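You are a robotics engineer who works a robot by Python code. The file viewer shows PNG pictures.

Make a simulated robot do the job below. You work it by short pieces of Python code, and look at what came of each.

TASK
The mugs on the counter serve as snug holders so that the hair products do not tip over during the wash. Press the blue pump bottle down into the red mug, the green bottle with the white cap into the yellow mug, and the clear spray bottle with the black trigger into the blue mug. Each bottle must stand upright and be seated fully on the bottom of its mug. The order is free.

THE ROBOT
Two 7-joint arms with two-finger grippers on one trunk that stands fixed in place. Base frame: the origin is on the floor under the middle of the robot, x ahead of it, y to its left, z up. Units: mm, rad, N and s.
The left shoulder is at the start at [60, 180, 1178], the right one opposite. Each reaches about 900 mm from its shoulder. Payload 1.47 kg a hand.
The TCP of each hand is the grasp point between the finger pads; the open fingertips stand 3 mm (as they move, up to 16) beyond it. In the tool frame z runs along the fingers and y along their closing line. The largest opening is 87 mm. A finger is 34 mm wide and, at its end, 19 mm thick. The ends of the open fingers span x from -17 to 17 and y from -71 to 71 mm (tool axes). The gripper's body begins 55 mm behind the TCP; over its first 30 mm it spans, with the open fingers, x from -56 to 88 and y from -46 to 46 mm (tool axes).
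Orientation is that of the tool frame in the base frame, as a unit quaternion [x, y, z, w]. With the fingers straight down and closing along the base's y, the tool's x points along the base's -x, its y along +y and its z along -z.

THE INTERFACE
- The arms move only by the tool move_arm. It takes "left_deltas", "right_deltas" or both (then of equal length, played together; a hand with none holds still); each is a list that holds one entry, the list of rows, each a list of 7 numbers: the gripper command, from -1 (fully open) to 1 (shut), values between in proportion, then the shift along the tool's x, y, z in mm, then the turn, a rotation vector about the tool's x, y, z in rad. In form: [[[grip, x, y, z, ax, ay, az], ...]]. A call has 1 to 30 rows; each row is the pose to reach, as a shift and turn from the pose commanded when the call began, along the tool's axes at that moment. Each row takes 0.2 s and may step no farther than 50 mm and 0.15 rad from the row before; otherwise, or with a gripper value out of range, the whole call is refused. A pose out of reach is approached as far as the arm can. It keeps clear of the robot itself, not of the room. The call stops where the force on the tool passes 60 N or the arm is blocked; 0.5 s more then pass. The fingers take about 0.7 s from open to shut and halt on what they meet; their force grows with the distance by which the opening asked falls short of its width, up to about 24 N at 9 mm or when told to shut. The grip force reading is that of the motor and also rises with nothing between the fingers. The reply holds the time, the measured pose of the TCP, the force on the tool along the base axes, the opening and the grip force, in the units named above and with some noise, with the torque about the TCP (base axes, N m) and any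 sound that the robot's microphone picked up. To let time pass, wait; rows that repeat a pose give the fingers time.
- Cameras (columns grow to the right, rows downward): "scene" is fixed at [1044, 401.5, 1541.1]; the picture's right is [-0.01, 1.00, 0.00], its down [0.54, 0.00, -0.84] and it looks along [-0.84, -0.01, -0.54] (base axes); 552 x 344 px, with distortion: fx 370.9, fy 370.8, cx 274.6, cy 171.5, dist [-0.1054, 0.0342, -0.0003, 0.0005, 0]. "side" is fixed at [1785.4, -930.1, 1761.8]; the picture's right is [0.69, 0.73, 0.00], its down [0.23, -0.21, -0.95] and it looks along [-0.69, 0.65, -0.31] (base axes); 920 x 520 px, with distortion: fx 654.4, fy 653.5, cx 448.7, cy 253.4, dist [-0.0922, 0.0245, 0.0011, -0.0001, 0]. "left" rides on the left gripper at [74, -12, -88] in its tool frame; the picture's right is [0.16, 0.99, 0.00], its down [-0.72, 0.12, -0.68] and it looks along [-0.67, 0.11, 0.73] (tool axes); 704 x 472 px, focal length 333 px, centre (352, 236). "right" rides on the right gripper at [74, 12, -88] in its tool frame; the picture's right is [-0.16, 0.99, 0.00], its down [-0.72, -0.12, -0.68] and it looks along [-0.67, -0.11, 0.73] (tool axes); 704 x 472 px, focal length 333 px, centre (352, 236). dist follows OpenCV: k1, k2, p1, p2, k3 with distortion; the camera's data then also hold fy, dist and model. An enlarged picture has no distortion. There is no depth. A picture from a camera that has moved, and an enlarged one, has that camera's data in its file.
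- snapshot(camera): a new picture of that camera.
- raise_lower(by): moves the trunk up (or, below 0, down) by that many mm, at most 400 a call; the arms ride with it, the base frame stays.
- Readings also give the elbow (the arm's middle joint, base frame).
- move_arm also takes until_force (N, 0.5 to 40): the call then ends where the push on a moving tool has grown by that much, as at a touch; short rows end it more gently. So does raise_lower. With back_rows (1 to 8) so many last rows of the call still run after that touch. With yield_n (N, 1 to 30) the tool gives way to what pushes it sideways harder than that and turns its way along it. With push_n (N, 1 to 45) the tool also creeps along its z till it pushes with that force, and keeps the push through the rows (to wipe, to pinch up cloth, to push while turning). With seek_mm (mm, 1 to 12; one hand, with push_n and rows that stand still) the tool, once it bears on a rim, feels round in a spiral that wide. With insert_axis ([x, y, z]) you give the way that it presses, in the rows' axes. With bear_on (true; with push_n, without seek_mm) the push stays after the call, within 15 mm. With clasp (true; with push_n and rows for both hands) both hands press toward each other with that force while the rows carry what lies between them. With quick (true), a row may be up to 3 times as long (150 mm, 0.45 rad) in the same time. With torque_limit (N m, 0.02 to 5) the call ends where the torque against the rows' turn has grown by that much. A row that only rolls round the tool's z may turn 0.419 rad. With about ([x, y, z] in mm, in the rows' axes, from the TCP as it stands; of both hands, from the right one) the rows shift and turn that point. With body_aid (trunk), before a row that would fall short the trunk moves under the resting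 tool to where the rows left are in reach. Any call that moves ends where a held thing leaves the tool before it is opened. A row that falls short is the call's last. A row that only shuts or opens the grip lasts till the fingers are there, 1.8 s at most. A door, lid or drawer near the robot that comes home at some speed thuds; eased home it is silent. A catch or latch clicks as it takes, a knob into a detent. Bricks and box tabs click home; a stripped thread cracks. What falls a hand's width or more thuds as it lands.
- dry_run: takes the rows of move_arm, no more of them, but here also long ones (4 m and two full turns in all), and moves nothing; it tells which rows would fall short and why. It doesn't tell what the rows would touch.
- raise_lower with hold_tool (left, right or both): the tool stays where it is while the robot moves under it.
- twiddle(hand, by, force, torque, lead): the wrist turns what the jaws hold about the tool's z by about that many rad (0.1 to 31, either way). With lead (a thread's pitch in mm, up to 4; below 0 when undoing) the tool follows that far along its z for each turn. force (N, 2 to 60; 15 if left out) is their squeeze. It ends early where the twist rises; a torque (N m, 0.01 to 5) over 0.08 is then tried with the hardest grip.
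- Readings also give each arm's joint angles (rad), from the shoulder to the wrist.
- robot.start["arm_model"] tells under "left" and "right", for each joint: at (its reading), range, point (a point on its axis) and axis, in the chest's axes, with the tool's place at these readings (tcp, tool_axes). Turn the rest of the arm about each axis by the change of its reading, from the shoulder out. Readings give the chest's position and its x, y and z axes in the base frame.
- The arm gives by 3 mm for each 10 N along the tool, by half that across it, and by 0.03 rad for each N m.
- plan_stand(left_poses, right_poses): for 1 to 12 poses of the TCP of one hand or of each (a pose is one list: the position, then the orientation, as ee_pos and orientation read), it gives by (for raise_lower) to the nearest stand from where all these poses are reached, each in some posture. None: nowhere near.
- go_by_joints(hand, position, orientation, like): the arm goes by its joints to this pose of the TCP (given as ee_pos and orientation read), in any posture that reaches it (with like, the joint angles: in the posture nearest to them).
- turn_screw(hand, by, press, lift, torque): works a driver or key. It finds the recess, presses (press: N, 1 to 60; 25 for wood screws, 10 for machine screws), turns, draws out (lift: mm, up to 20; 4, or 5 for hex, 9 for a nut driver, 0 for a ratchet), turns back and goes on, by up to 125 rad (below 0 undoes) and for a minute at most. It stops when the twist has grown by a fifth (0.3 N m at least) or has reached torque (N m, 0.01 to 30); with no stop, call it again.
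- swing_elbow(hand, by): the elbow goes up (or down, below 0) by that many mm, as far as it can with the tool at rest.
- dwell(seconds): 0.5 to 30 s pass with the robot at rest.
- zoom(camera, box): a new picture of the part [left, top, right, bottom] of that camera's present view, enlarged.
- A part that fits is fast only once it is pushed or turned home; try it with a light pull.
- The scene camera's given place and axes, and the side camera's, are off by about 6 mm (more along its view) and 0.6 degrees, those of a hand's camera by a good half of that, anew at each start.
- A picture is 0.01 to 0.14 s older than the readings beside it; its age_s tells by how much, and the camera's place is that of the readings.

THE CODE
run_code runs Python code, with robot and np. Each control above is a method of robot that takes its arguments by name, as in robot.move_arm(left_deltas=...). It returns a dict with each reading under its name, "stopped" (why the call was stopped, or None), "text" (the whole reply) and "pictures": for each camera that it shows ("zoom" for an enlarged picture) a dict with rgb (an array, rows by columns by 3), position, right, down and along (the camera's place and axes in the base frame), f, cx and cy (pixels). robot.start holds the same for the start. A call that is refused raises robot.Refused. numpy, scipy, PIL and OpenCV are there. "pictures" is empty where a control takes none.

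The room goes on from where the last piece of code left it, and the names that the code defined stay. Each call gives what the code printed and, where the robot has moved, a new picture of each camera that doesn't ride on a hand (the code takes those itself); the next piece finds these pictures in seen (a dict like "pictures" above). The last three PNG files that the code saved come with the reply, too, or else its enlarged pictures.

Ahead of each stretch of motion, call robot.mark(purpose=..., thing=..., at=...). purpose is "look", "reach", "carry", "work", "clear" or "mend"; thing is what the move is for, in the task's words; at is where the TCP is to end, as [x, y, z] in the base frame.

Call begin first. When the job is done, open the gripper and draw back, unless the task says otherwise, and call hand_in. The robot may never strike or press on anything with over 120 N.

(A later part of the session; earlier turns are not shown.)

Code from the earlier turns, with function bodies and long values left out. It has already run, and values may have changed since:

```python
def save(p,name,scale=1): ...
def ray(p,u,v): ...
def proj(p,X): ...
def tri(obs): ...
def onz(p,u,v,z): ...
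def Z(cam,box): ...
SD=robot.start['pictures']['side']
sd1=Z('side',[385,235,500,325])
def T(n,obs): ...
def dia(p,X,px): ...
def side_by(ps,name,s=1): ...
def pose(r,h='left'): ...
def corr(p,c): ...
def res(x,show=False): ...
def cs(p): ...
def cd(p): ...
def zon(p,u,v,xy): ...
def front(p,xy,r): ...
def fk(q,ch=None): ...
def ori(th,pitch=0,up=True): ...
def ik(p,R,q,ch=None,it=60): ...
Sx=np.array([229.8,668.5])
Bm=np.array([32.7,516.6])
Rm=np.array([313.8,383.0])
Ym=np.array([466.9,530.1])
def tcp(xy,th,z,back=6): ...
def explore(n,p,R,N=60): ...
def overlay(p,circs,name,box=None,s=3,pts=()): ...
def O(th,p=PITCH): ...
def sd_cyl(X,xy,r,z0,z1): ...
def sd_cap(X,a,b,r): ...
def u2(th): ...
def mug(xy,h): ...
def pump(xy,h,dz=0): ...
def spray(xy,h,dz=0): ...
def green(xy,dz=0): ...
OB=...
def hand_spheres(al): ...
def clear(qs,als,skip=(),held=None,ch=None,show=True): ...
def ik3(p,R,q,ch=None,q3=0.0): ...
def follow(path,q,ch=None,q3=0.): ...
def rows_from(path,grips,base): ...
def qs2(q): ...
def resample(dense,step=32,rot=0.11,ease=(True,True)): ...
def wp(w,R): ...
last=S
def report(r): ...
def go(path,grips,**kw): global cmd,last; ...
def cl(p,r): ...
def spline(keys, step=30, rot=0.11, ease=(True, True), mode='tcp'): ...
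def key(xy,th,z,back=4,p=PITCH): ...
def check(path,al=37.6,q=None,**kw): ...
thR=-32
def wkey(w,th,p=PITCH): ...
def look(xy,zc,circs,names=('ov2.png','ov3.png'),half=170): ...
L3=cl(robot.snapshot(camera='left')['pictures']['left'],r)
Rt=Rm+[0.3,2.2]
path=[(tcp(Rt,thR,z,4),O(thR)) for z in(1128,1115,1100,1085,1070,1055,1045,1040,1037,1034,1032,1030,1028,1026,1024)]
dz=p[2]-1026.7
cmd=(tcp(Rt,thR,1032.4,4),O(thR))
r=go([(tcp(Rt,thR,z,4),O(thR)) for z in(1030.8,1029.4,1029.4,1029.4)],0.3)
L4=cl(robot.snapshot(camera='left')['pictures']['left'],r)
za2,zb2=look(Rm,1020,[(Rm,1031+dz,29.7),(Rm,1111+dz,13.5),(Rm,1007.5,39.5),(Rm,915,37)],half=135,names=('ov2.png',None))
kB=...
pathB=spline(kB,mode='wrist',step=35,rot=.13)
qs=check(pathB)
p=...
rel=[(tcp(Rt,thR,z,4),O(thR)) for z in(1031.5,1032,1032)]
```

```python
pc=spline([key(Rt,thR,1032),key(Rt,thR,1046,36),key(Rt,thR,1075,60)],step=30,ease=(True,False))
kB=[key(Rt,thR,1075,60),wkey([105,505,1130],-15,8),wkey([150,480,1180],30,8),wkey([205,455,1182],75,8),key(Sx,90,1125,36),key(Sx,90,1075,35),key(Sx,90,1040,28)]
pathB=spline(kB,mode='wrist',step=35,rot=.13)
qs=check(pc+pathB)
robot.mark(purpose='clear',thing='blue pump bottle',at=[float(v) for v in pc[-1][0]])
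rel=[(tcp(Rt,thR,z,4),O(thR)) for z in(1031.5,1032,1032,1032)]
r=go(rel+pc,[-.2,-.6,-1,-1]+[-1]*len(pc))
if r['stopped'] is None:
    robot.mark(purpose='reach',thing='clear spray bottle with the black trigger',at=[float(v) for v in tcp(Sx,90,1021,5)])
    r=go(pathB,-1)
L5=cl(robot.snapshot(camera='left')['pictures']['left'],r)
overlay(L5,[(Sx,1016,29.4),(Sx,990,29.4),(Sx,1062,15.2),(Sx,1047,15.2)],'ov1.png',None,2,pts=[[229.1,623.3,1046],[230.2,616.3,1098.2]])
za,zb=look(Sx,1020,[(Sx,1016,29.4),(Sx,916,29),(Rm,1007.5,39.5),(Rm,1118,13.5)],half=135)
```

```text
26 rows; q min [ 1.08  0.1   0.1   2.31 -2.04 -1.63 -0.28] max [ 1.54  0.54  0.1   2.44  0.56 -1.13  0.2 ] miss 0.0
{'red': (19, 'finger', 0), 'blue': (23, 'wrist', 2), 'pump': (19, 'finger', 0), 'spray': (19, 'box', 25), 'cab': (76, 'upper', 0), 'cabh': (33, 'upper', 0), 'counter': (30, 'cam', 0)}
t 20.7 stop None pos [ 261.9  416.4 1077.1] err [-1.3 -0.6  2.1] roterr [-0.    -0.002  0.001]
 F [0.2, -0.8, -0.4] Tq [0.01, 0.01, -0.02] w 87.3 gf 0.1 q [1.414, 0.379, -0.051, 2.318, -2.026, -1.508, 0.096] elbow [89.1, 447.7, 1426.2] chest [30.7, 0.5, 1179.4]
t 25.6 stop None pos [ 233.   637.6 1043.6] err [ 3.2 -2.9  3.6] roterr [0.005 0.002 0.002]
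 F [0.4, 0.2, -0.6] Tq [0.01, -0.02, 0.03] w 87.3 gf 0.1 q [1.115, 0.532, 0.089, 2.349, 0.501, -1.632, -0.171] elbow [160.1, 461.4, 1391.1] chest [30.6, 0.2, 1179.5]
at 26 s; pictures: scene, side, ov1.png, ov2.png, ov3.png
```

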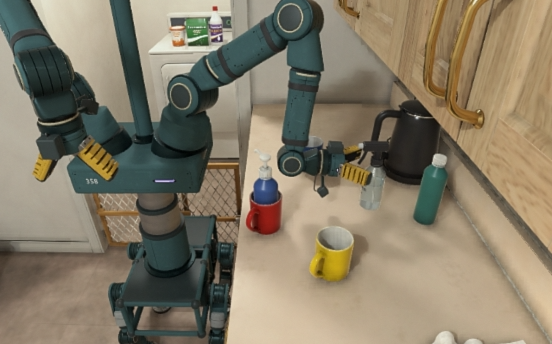

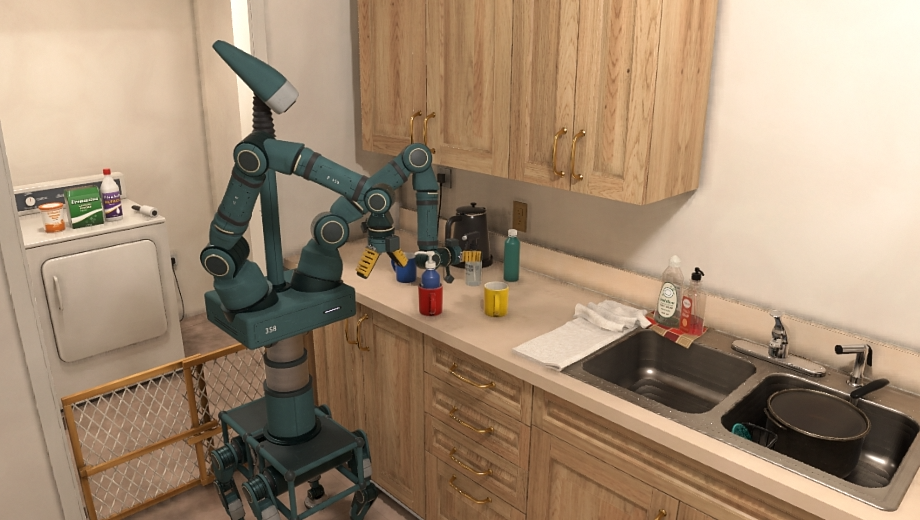

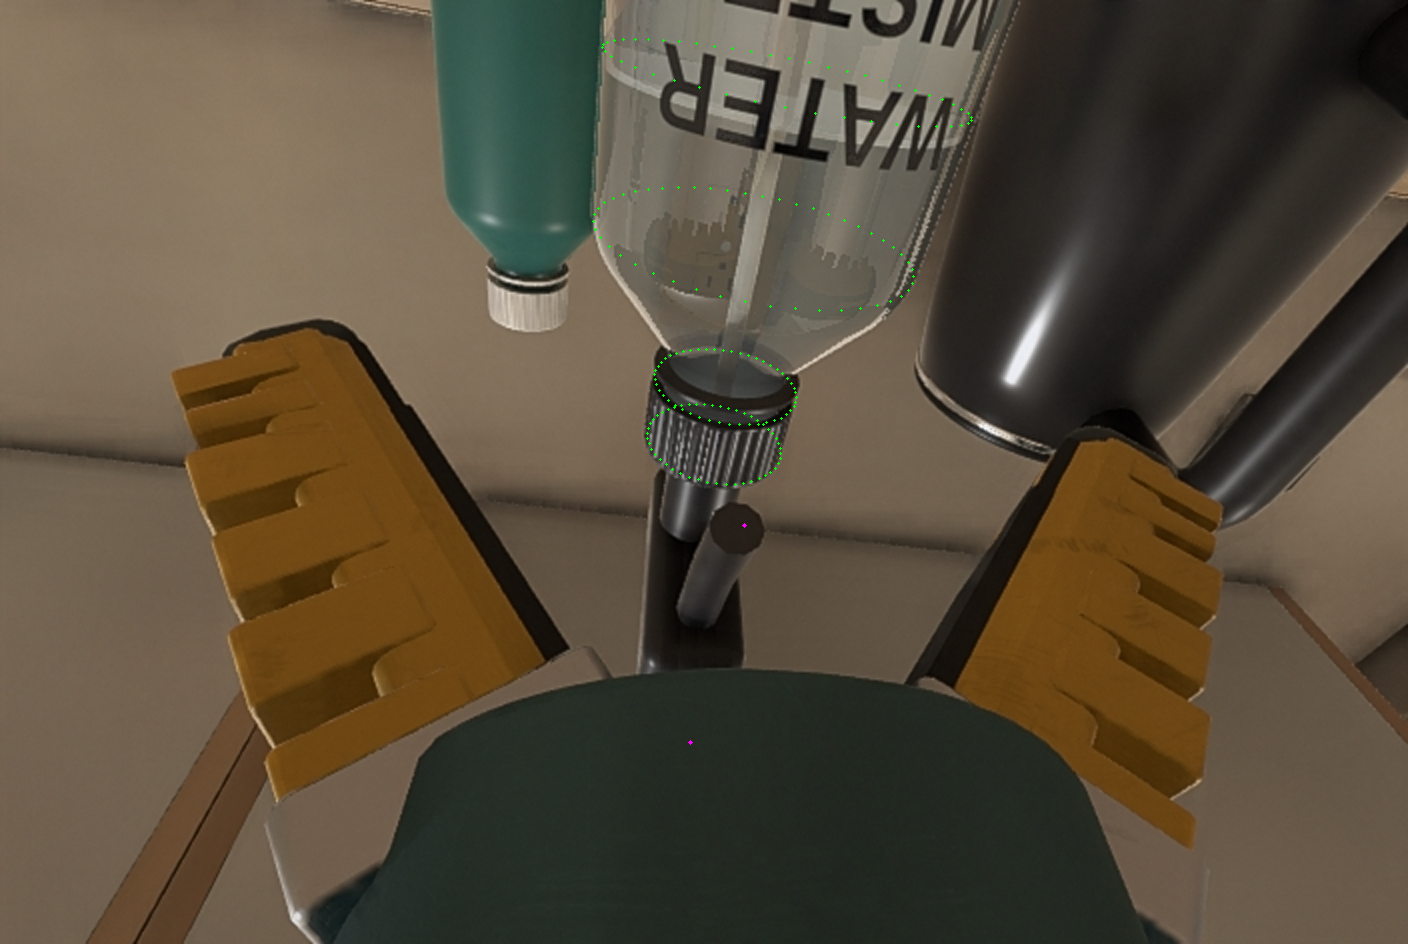

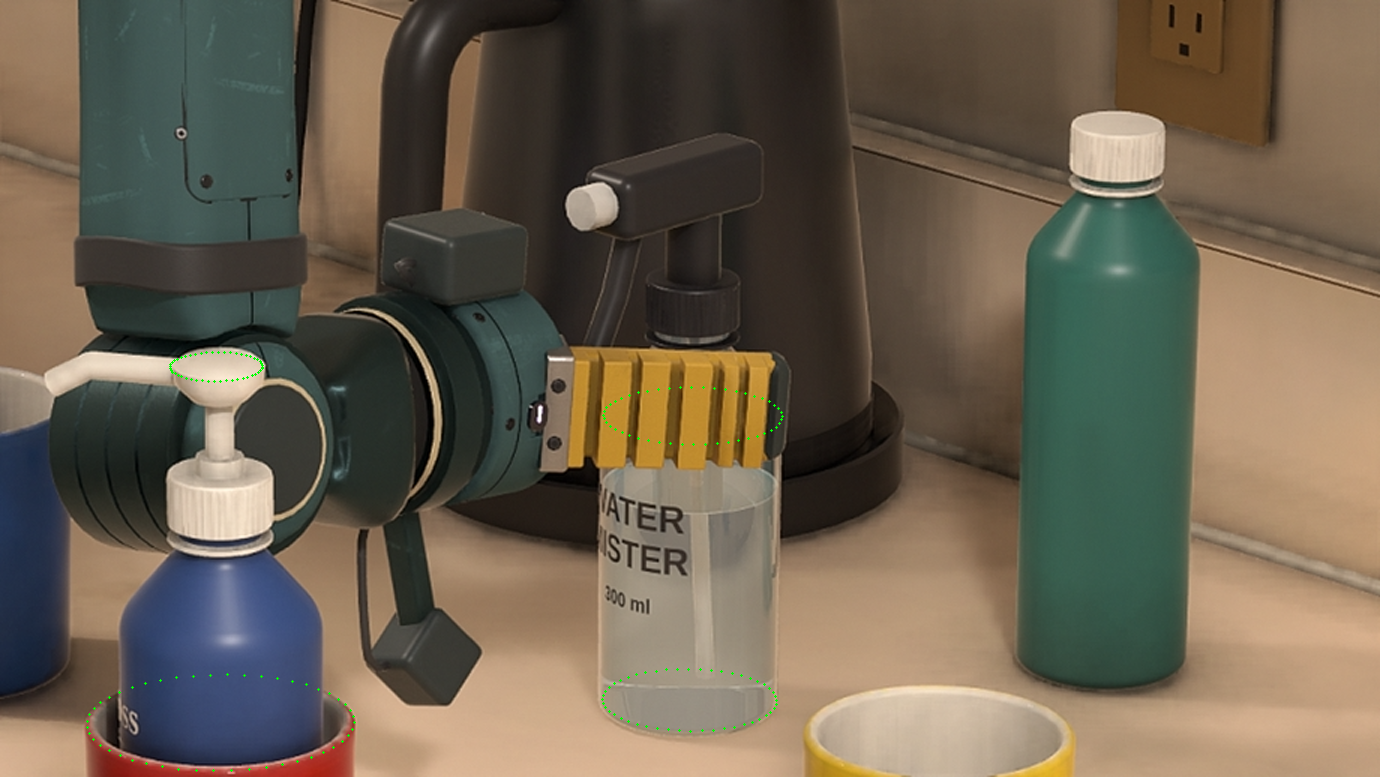

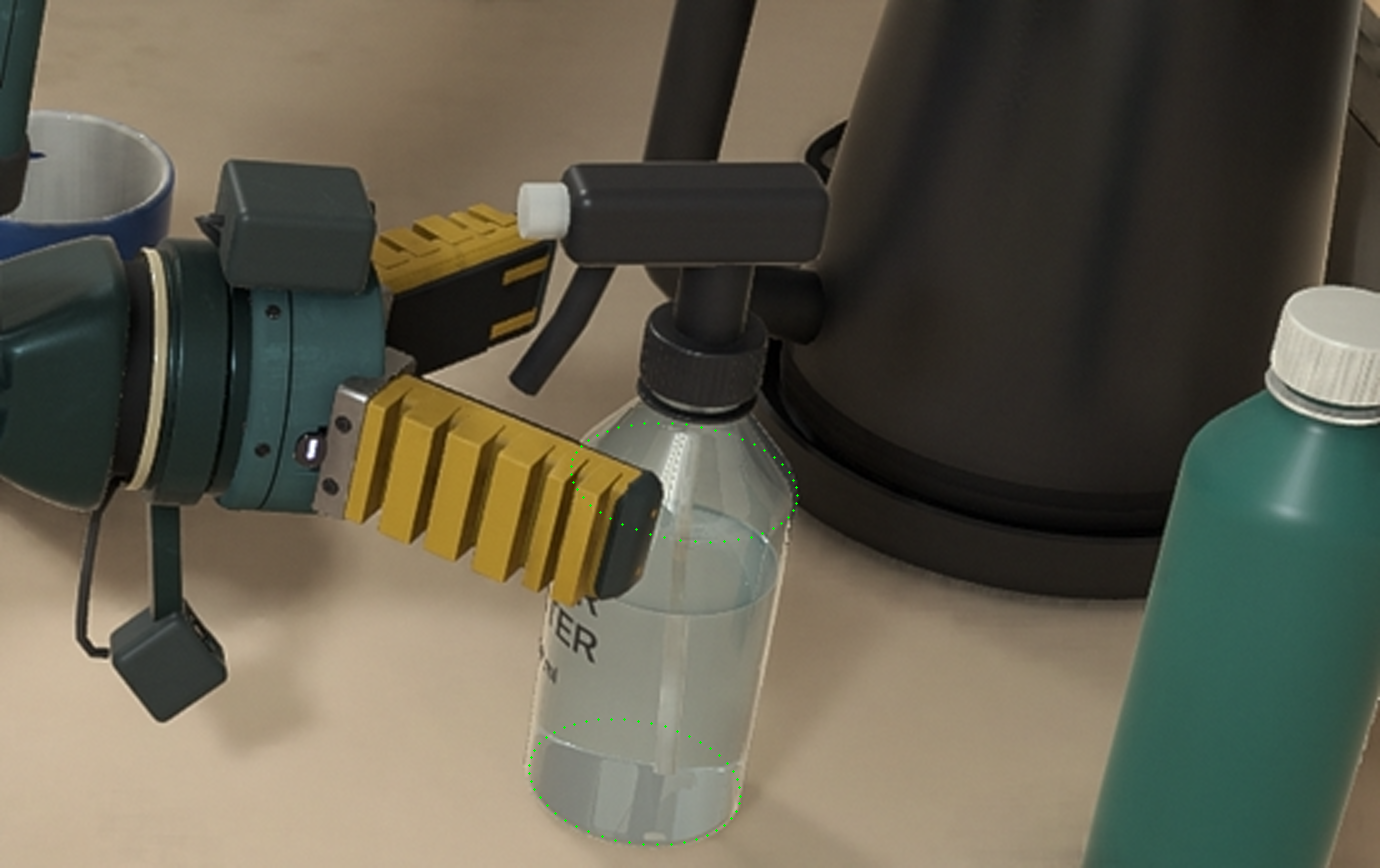

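```python
def sync():
    global cmd
    cmd=pose(last)
sync()
Sg=Sx+[0.2,0]
zS=1020.6
path=[(tcp(Sg,90,z,b),O(90)) for z,b in((1037,27),(1028,20),(1022.5,12),(zS,7),(zS,5),(zS,5),(zS,5),(zS,5),(zS,5))]
robot.mark(purpose='reach',thing='clear spray bottle with the black trigger',at=[float(v) for v in path[-1][0]])
r=go(path,[-1,-1,-1,-.9,-.75,-.55,-.35,-.15,0.3])
pS,RS=pose(r)
L6=cl(robot.snapshot(camera='left')['pictures']['left'],r)
overlay(L6,[(Sx,1016,29.4),(Sx,990,29.4),(Sx,1062,15.2),(Sx,1047,15.2)],'ov1.png',None,1.5,pts=[[229.1,623.3,1046],[230.2,616.3,1098.2]])
za,zb=look(Sx,1020,[(Sx,1016,29.4),(Sx,916,29),(Sx,1062,15.2)],half=135)
```

```text
t 28.7 stop None pos [ 228.3  665.9 1017.6] err [-1.7  2.4 -3. ] roterr [-0.007  0.002 -0.002]
 F [0.3, -1.7, 0.5] Tq [-0.01, -0.01, 0.02] w 50.1 gf 25.9 q [1.164, 0.6, 0.08, 2.258, 0.442, -1.59, -0.169] elbow [158.7, 477.4, 1367.8] chest [30.6, -0.0, 1179.8]
at 29 s; pictures: scene, side, ov1.png, ov2.png, ov3.png
```

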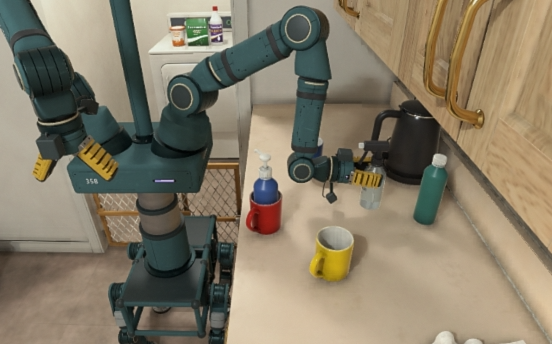

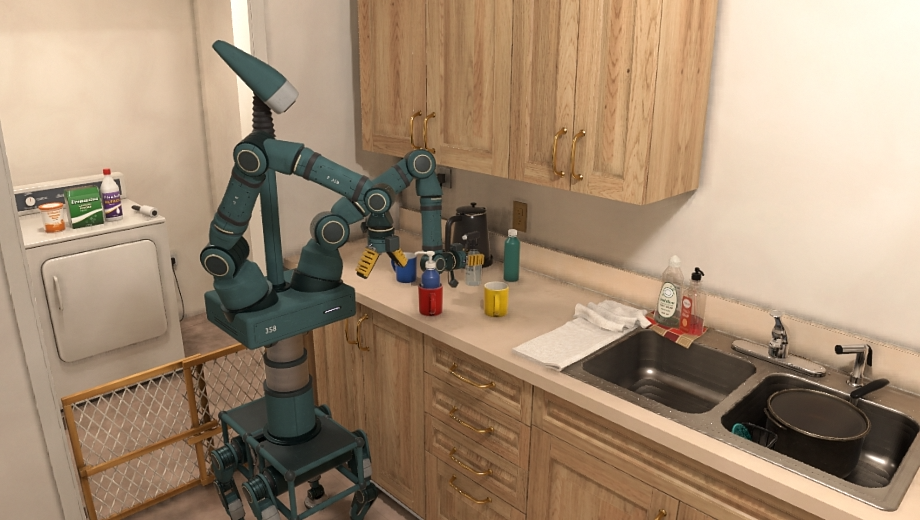

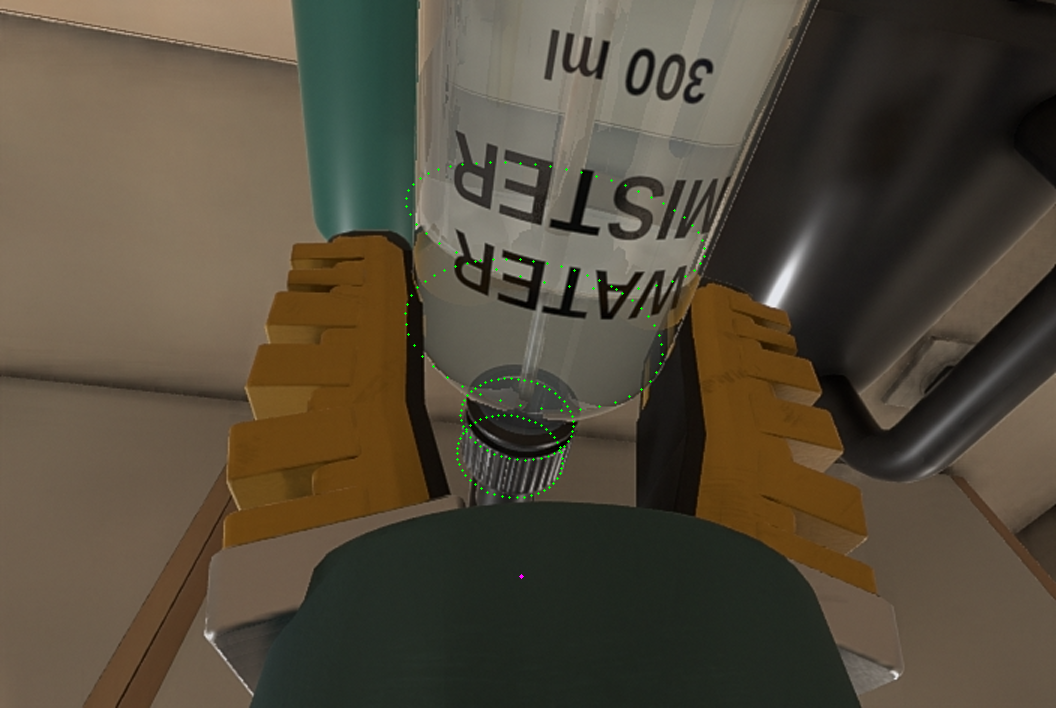

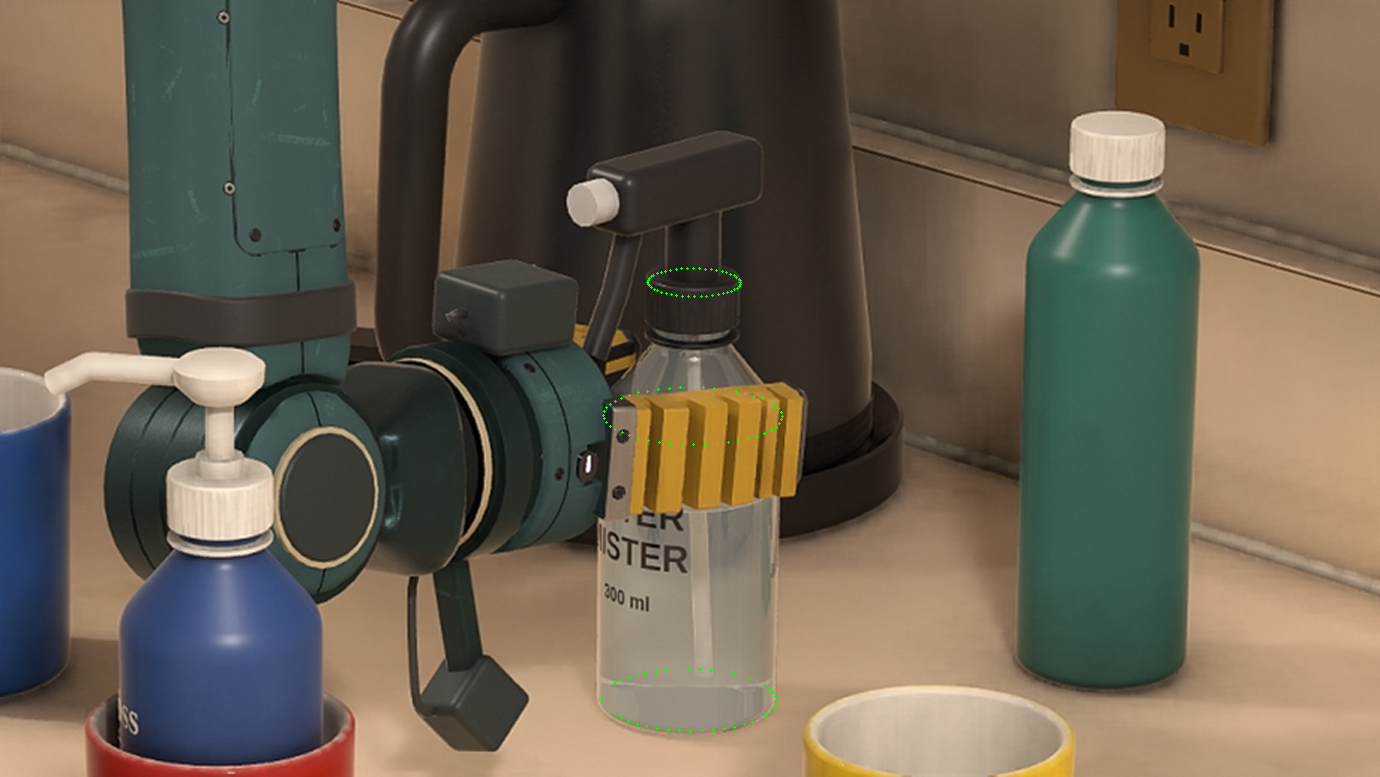

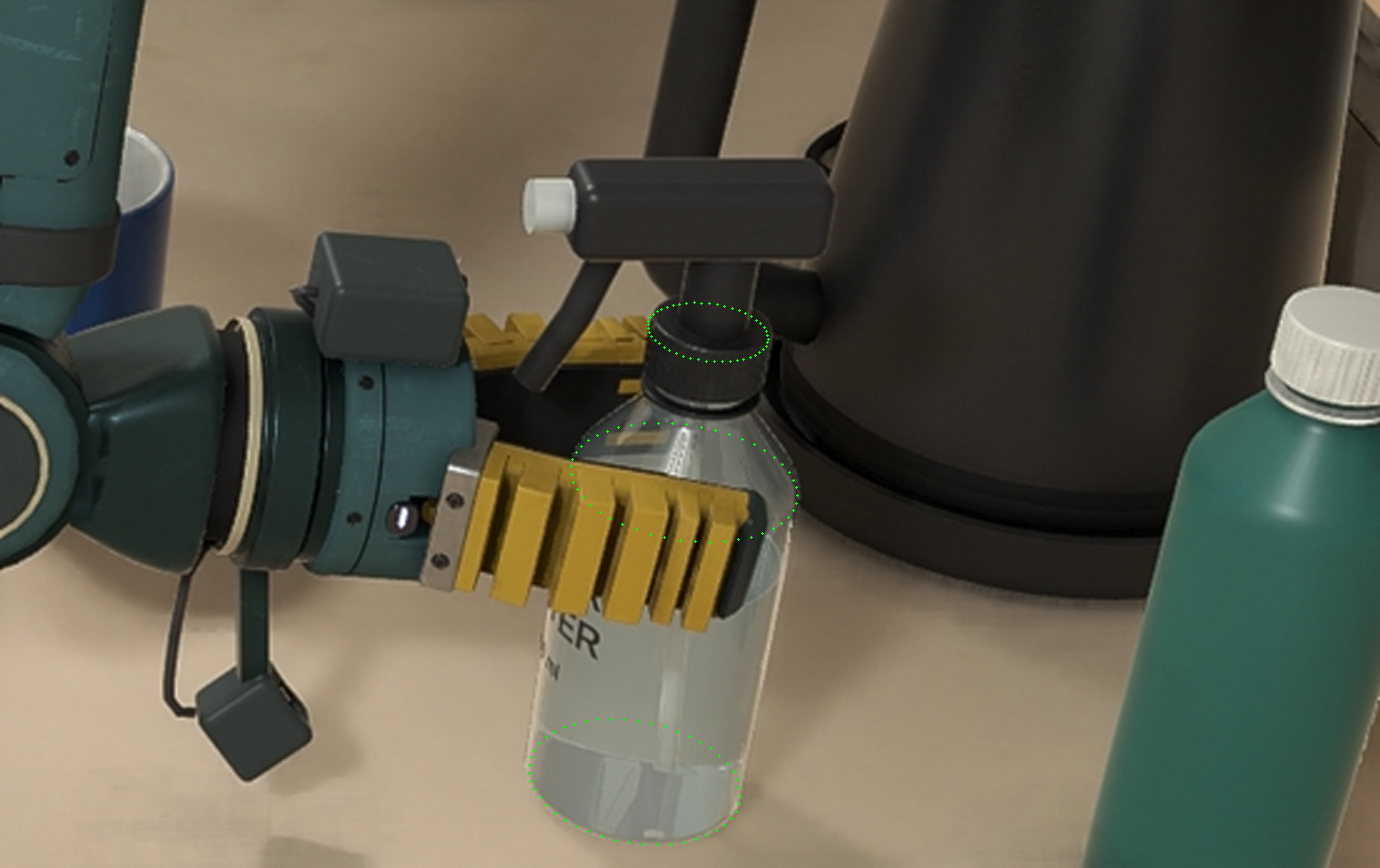

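```python
Rr=O(thR);pr=np.array([311.7,388.1,1032.7])
for uv,yt in(((531,416),-50),((852,393),50)):
    X=pr+Rr@[17,yt,3];print('finger bottom',zon(za2,uv[0]/1.5,uv[1]/1.5,X[:2]),X)
for uv in((576,436),(816,436)): print('rim',zon(za2,uv[0]/1.5,uv[1]/1.5,Rm))
print('rim front',zon(za2,697/1.5,480/1.5,front(za2,Rm,37.5)))
print('rib now',tri([(za,781/1.5,497/1.5),(zb,686/2.5,629/2.5)]),tri([(za,784/1.5,399/1.5),(zb,709/2.5,521/2.5)]),pS)
p=cd(sd1)
for n,m,u,v0,v1 in(('red',Rm,391,310,466),('blue',Bm,260,137,276),('yel',Ym,768,316,473)):
    print(n,zon(p,u,v0,front(p,m,37.5))[2],zon(p,u,v1,front(p,m,37))[2])
```

```text
finger bottom [ 282.4  340.1 1017.7] [ 286.5  344.9 1015.5]
finger bottom [ 339.1  429.3 1017.7] [ 339.5  429.7 1015.5]
rim [ 288.6  353.7 1008.9]
rim [ 340.6  411.7 1007.8]
rim front [ 342.   358.3 1007.4]
rib now (array([ 278.7,  659.6, 1002. ]), [0.0, 0.0]) (array([ 278.3,  661. , 1035. ]), [0.1, 0.1]) [ 228.3  665.9 1017.6]
red 1008.5047243145791 914.4867237270074
blue 1009.1012475415132 915.6603766776004
yel 1008.2134651187445 913.9850643616556
at 29 s; pictures: none, as the robot has not moved
```

```python
sync()
g0=np.array([229.3,665.2,1017.4]);g1=np.array([229.5,664.8,1021.4])
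robot.mark(purpose='mend',thing='clear spray bottle with the black trigger',at=[float(v) for v in g1])
path=[(g0,O(90))]*3+[(g1,O(90))]*5
r=go(path,[-.3,-.62,-.62,-.62,-.55,-.35,-.15,0.3])
pS,RS=pose(r)
L6=cl(robot.snapshot(camera='left')['pictures']['left'],r)
overlay(L6,[(Sx,1016,29.4),(Sx,990,29.4),(Sx,1062,15.2),(Sx,1047,15.2)],'ov1.png',None,1.5,pts=[[229.1,623.3,1046],[230.2,616.3,1098.2]])
za,zb=look(Sx,1020,[(Sx,1016,29.4),(Sx,916,29),(Sx,1062,15.2)],half=135)
thB=178
pathC=spline([key(Sx,90,1021),key(Sx+[-2,-2],91,1070),key([190,650],108,1132),key([110,605],140,1146),key(Bm+[10,22],thB-6,1143),key(Bm,thB,1131)])
qs=check(pathC,22,skip=('spray',),held=107)
print([fk(q)[2][5] for q in qs[::3]])
```

```text
t 31.7 stop None pos [ 228.7  665.8 1023.6] err [-0.8  1.   2.2] roterr [ 0.001 -0.006 -0.002]
 F [0.1, -0.8, 1.0] Tq [-0.04, 0.04, 0.01] w 48.8 gf 27.4 q [1.161, 0.592, 0.08, 2.265, 0.443, -1.599, -0.162] elbow [156.8, 477.0, 1365.6] chest [30.6, 0.2, 1179.7]
19 rows; q min [ 1.03  0.25  0.1   2.23  0.46 -1.78 -0.35] max [ 1.17  0.57  0.1   2.34  1.96 -1.49 -0.19] miss 0.0
{'red': (40, 'wrist', 0), 'blue': (15, 'held', 18), 'pump': (40, 'wrist', 6), 'green': (87, 'held', 0), 'kettle': (60, 'held', 10), 'cab': (82, 'upper', 0), 'cabh': (43, 'upper', 0), 'counter': (10, 'held', 0)}
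[array([ 229.9,  472.7, 1048.3]), array([ 238.5,  466.5, 1122.6]), array([ 255.5,  464.3, 1154.3]), array([ 260.2,  473.3, 1162.1]), array([ 256.4,  491. , 1162.5]), array([ 240. ,  509.7, 1160.5]), array([ 228.2,  509.8, 1147.8])]
at 32 s; pictures: scene, side, ov1.png, ov2.png, ov3.png
```

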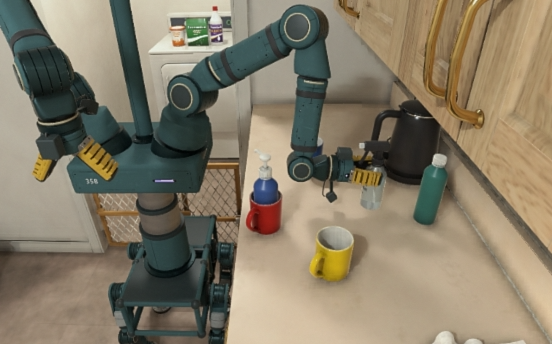

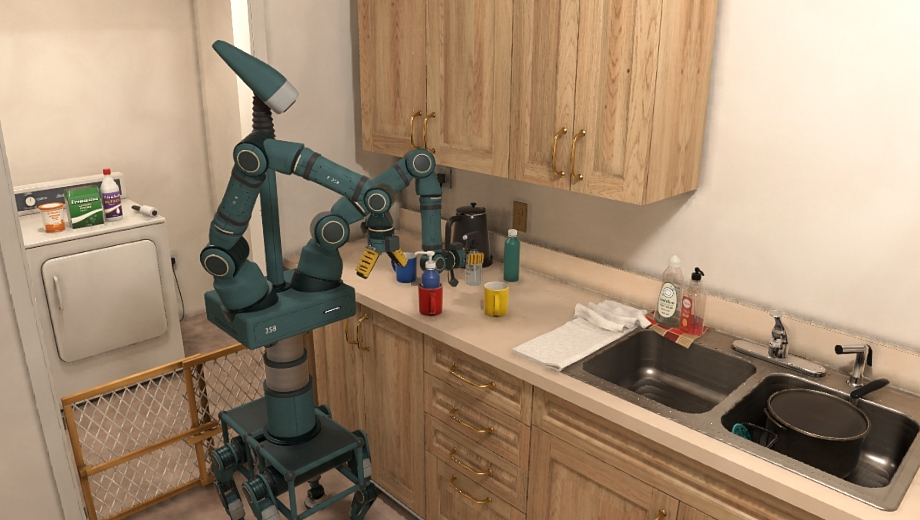

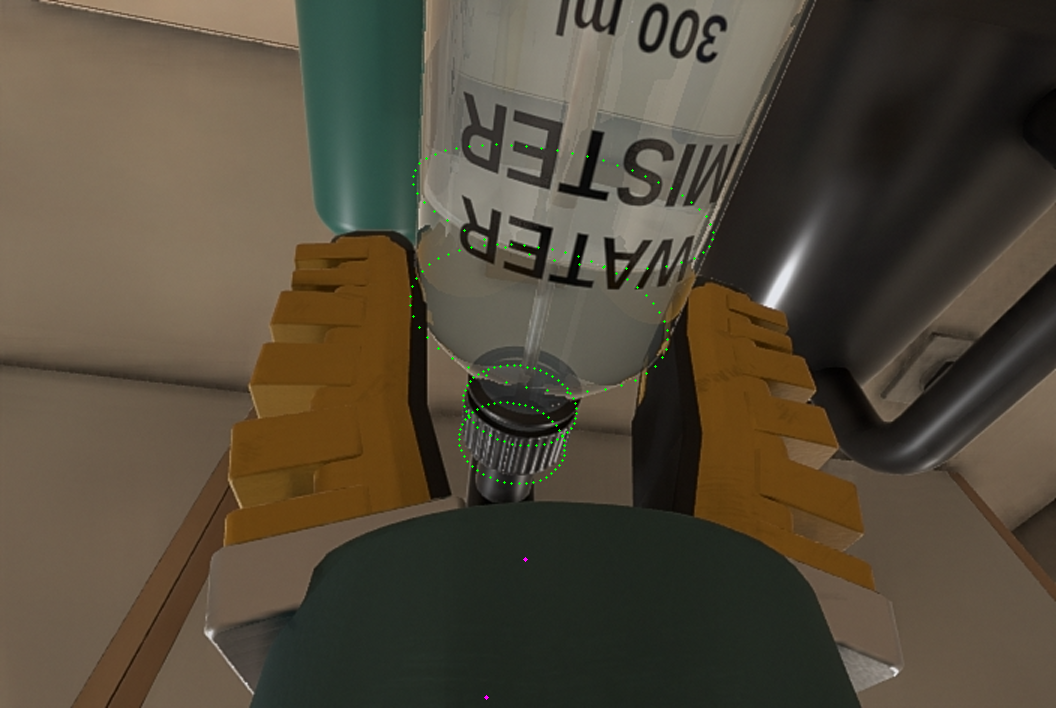

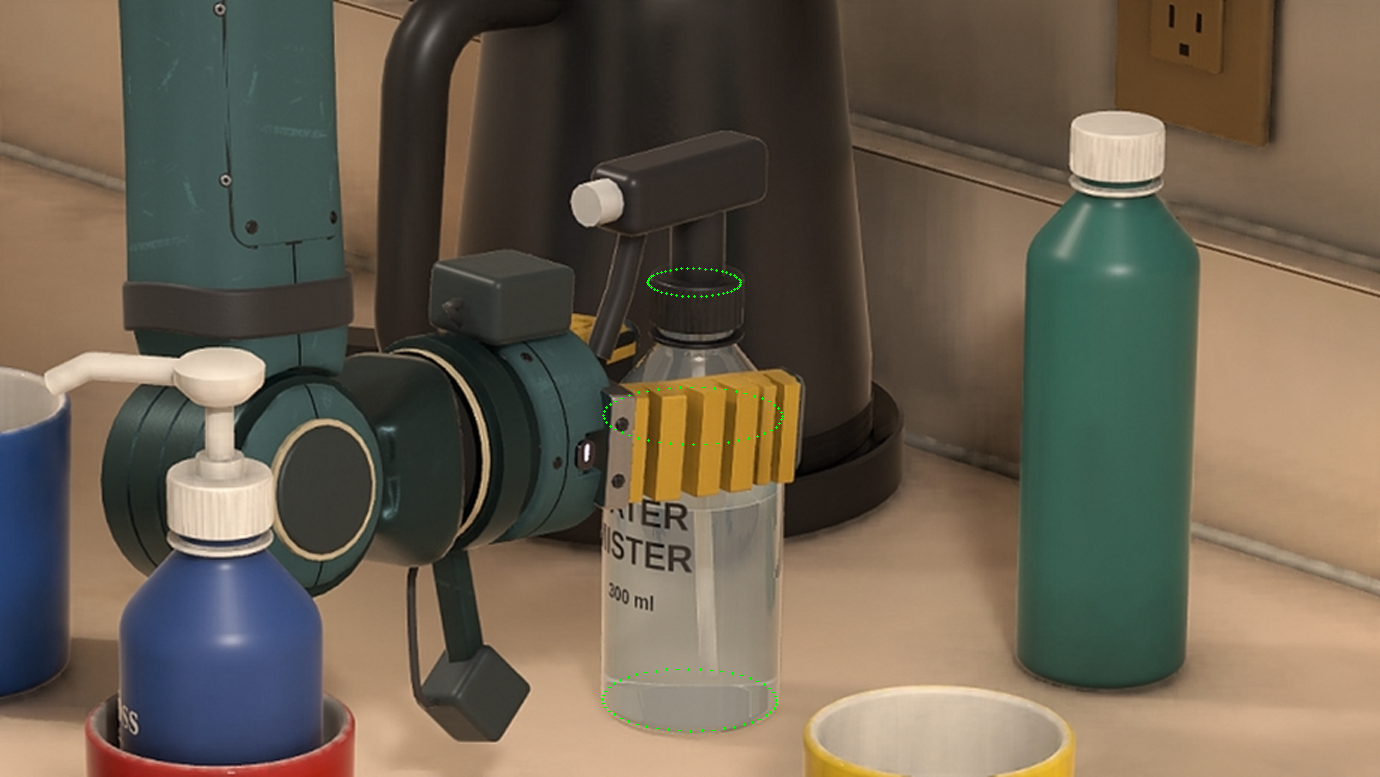

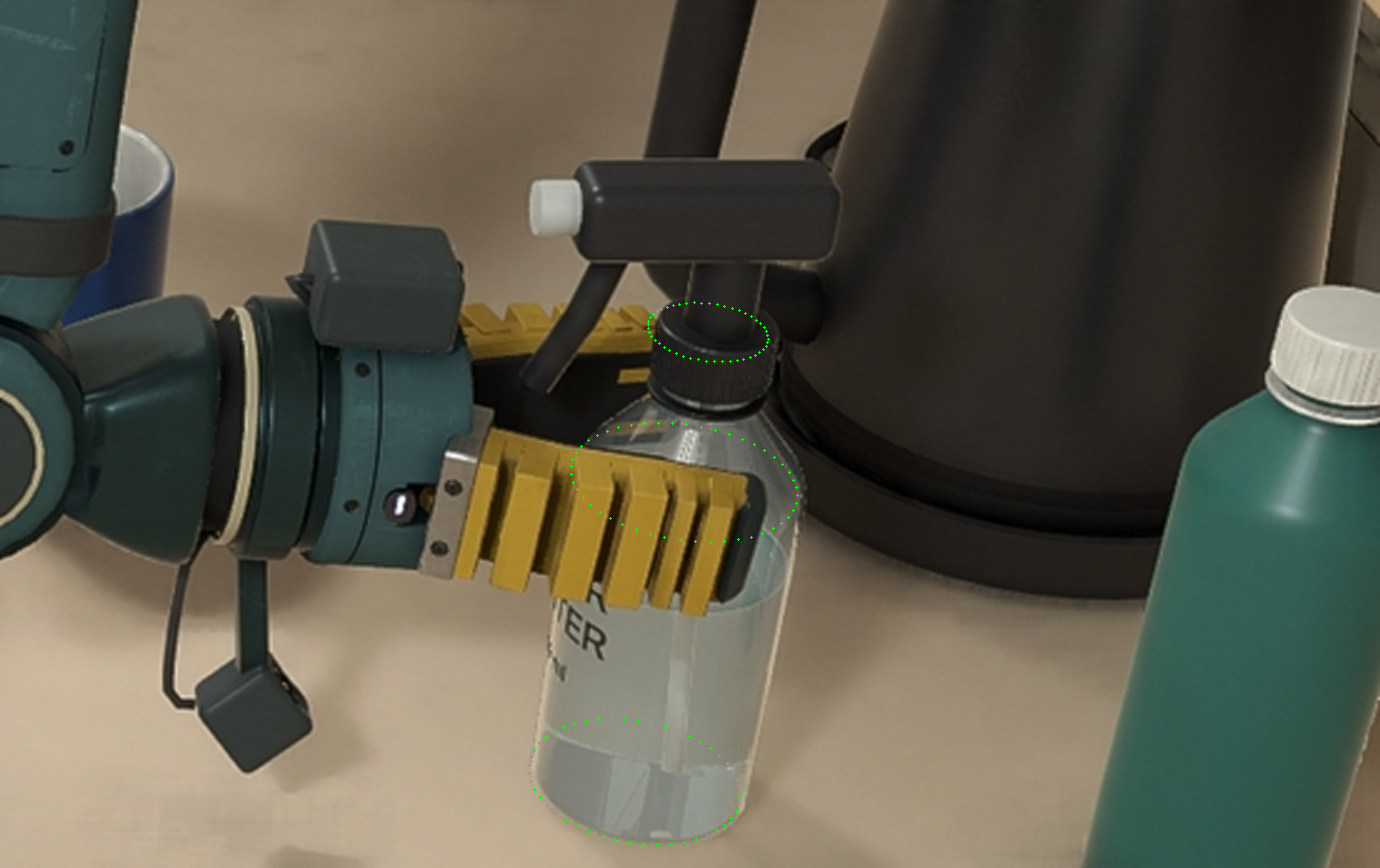

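```python
cmd=(cmd[0]+[-.5,.6,1.2],cmd[1])
robot.mark(purpose='carry',thing='clear spray bottle with the black trigger',at=[float(v) for v in tcp(Bm,thB,1030,6)])
r=go([(cmd[0]+[0,0,z],O(90)) for z in(4,12,20)],0.3)
L7=cl(robot.snapshot(camera='left')['pictures']['left'],r)
save(np.concatenate([L6['rgb'],L7['rgb']],1),'ov1.png')
```

```text
t 32.8 stop None pos [ 228.1  665.1 1042.7] err [-0.9 -0.3  0.1] roterr [-0.001 -0.008 -0.002]
 F [0.8, 0.7, -2.9] Tq [0.01, -0.02, -0.02] w 48.8 gf 27.7 q [1.154, 0.532, 0.08, 2.286, 0.454, -1.562, -0.176] elbow [152.1, 464.6, 1385.8] chest [30.7, 0.3, 1179.7]
at 33 s; pictures: scene, side, ov1.png
```

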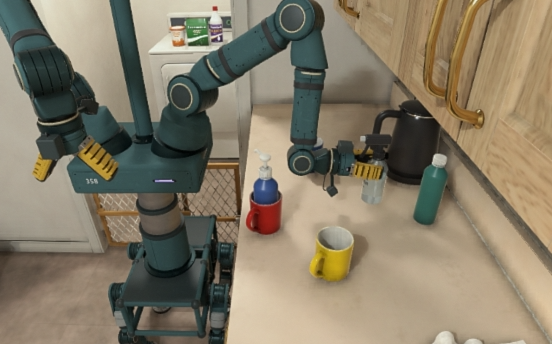

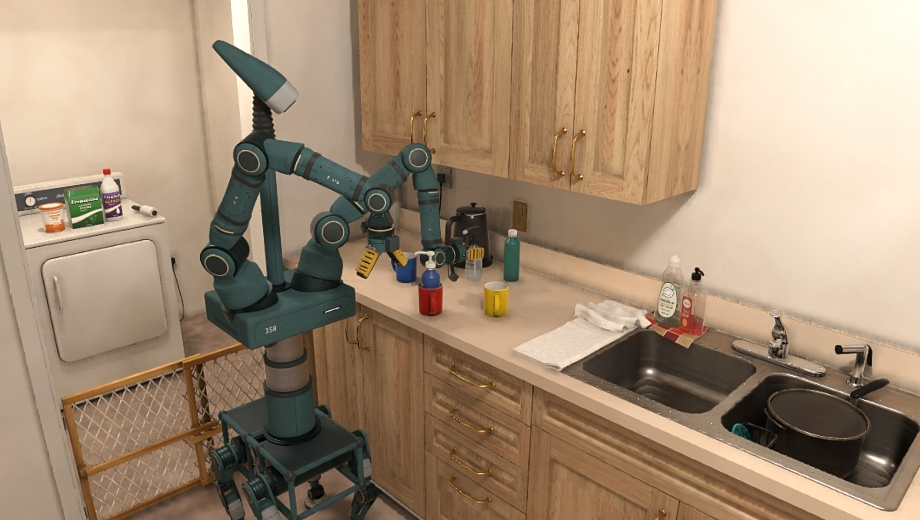

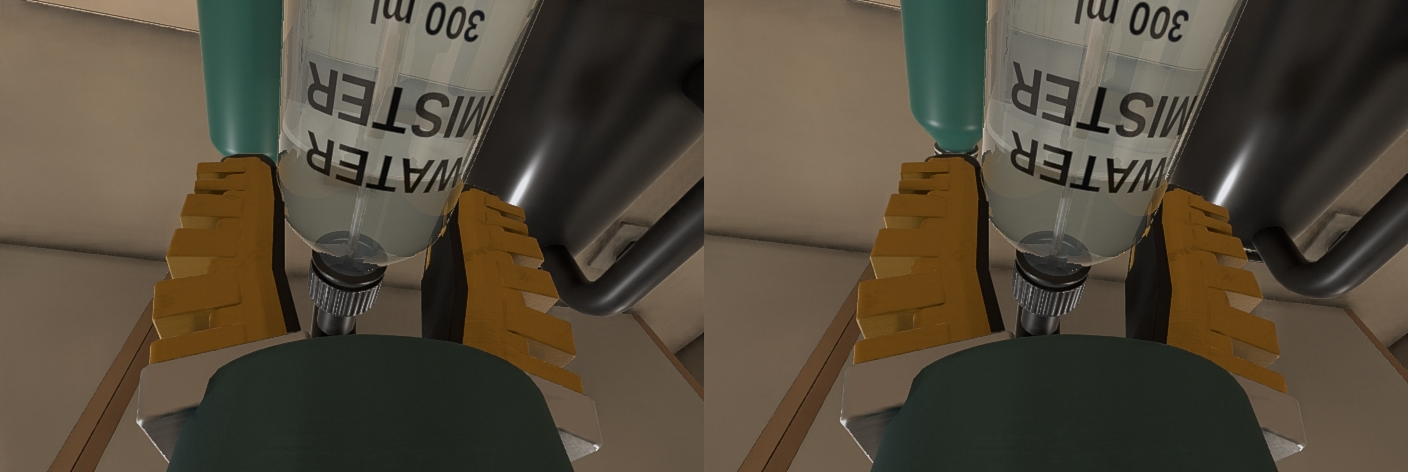

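```python
pathC=spline([[*cmd[0],90,5],key(Sx+[-5,-1],92,1085,5.5),key([190,652],108,1134,5.5),key([110,605],140,1146,5.5),key(Bm+[10,22],thB-6,1143,5.5),key(Bm,thB,1131,5.5)],step=28,rot=.10)
qs=check(pathC,22,skip=('spray',),held=109)
d=robot.dry_run(left_deltas=[rows_from(pathC+[(tcp(Bm,thB,1026,5.5),O(thB))],[.3]*30,cmd)])['text'];print(d)
if d.startswith('every'):
    r=go(pathC,0.3)
    p,R=pose(r);c=(p+5.5*R[:,2])[:2];dz=p[2]-1023.2
    print(c,dz)
    za,zb=look(Bm,1060,[(c,916+dz,29),(c,1016+dz,29.4),(c,1062+dz,15.2),(Bm,1008.5,39.5)],half=160)
    L8=cl(robot.snapshot(camera='left')['pictures']['left'],r)
    save(np.concatenate([L7['rgb'],L8['rgb']],1),'ov1.png')
```

```text
20 rows; q min [ 1.03  0.25  0.1   2.23  0.47 -1.78 -0.35] max [ 1.17  0.5   0.1   2.35  1.96 -1.48 -0.2 ] miss 0.0
{'red': (52, 'wrist', 0), 'blue': (13, 'held', 19), 'pump': (40, 'wrist', 6), 'green': (87, 'held', 0), 'kettle': (61, 'held', 10), 'cabh': (53, 'upper', 0), 'counter': (29, 'held', 0)}
every row is in reach
t 37.1 stop None pos [  37.4  515.  1128.8] err [-0.8 -1.4 -2.2] roterr [ 0.    -0.005 -0.   ]
 F [0.1, 0.0, -2.8] Tq [0.0, -0.05, 0.0] w 47.9 gf 27.4 q [1.157, 0.29, 0.082, 2.248, 1.957, -1.763, -0.195] elbow [118.1, 415.4, 1450.9] chest [30.6, 0.4, 1179.4]
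[ 31.9 515.2] 105.59999999999991
at 37 s; pictures: scene, side, ov2.png, ov3.png, ov1.png
```

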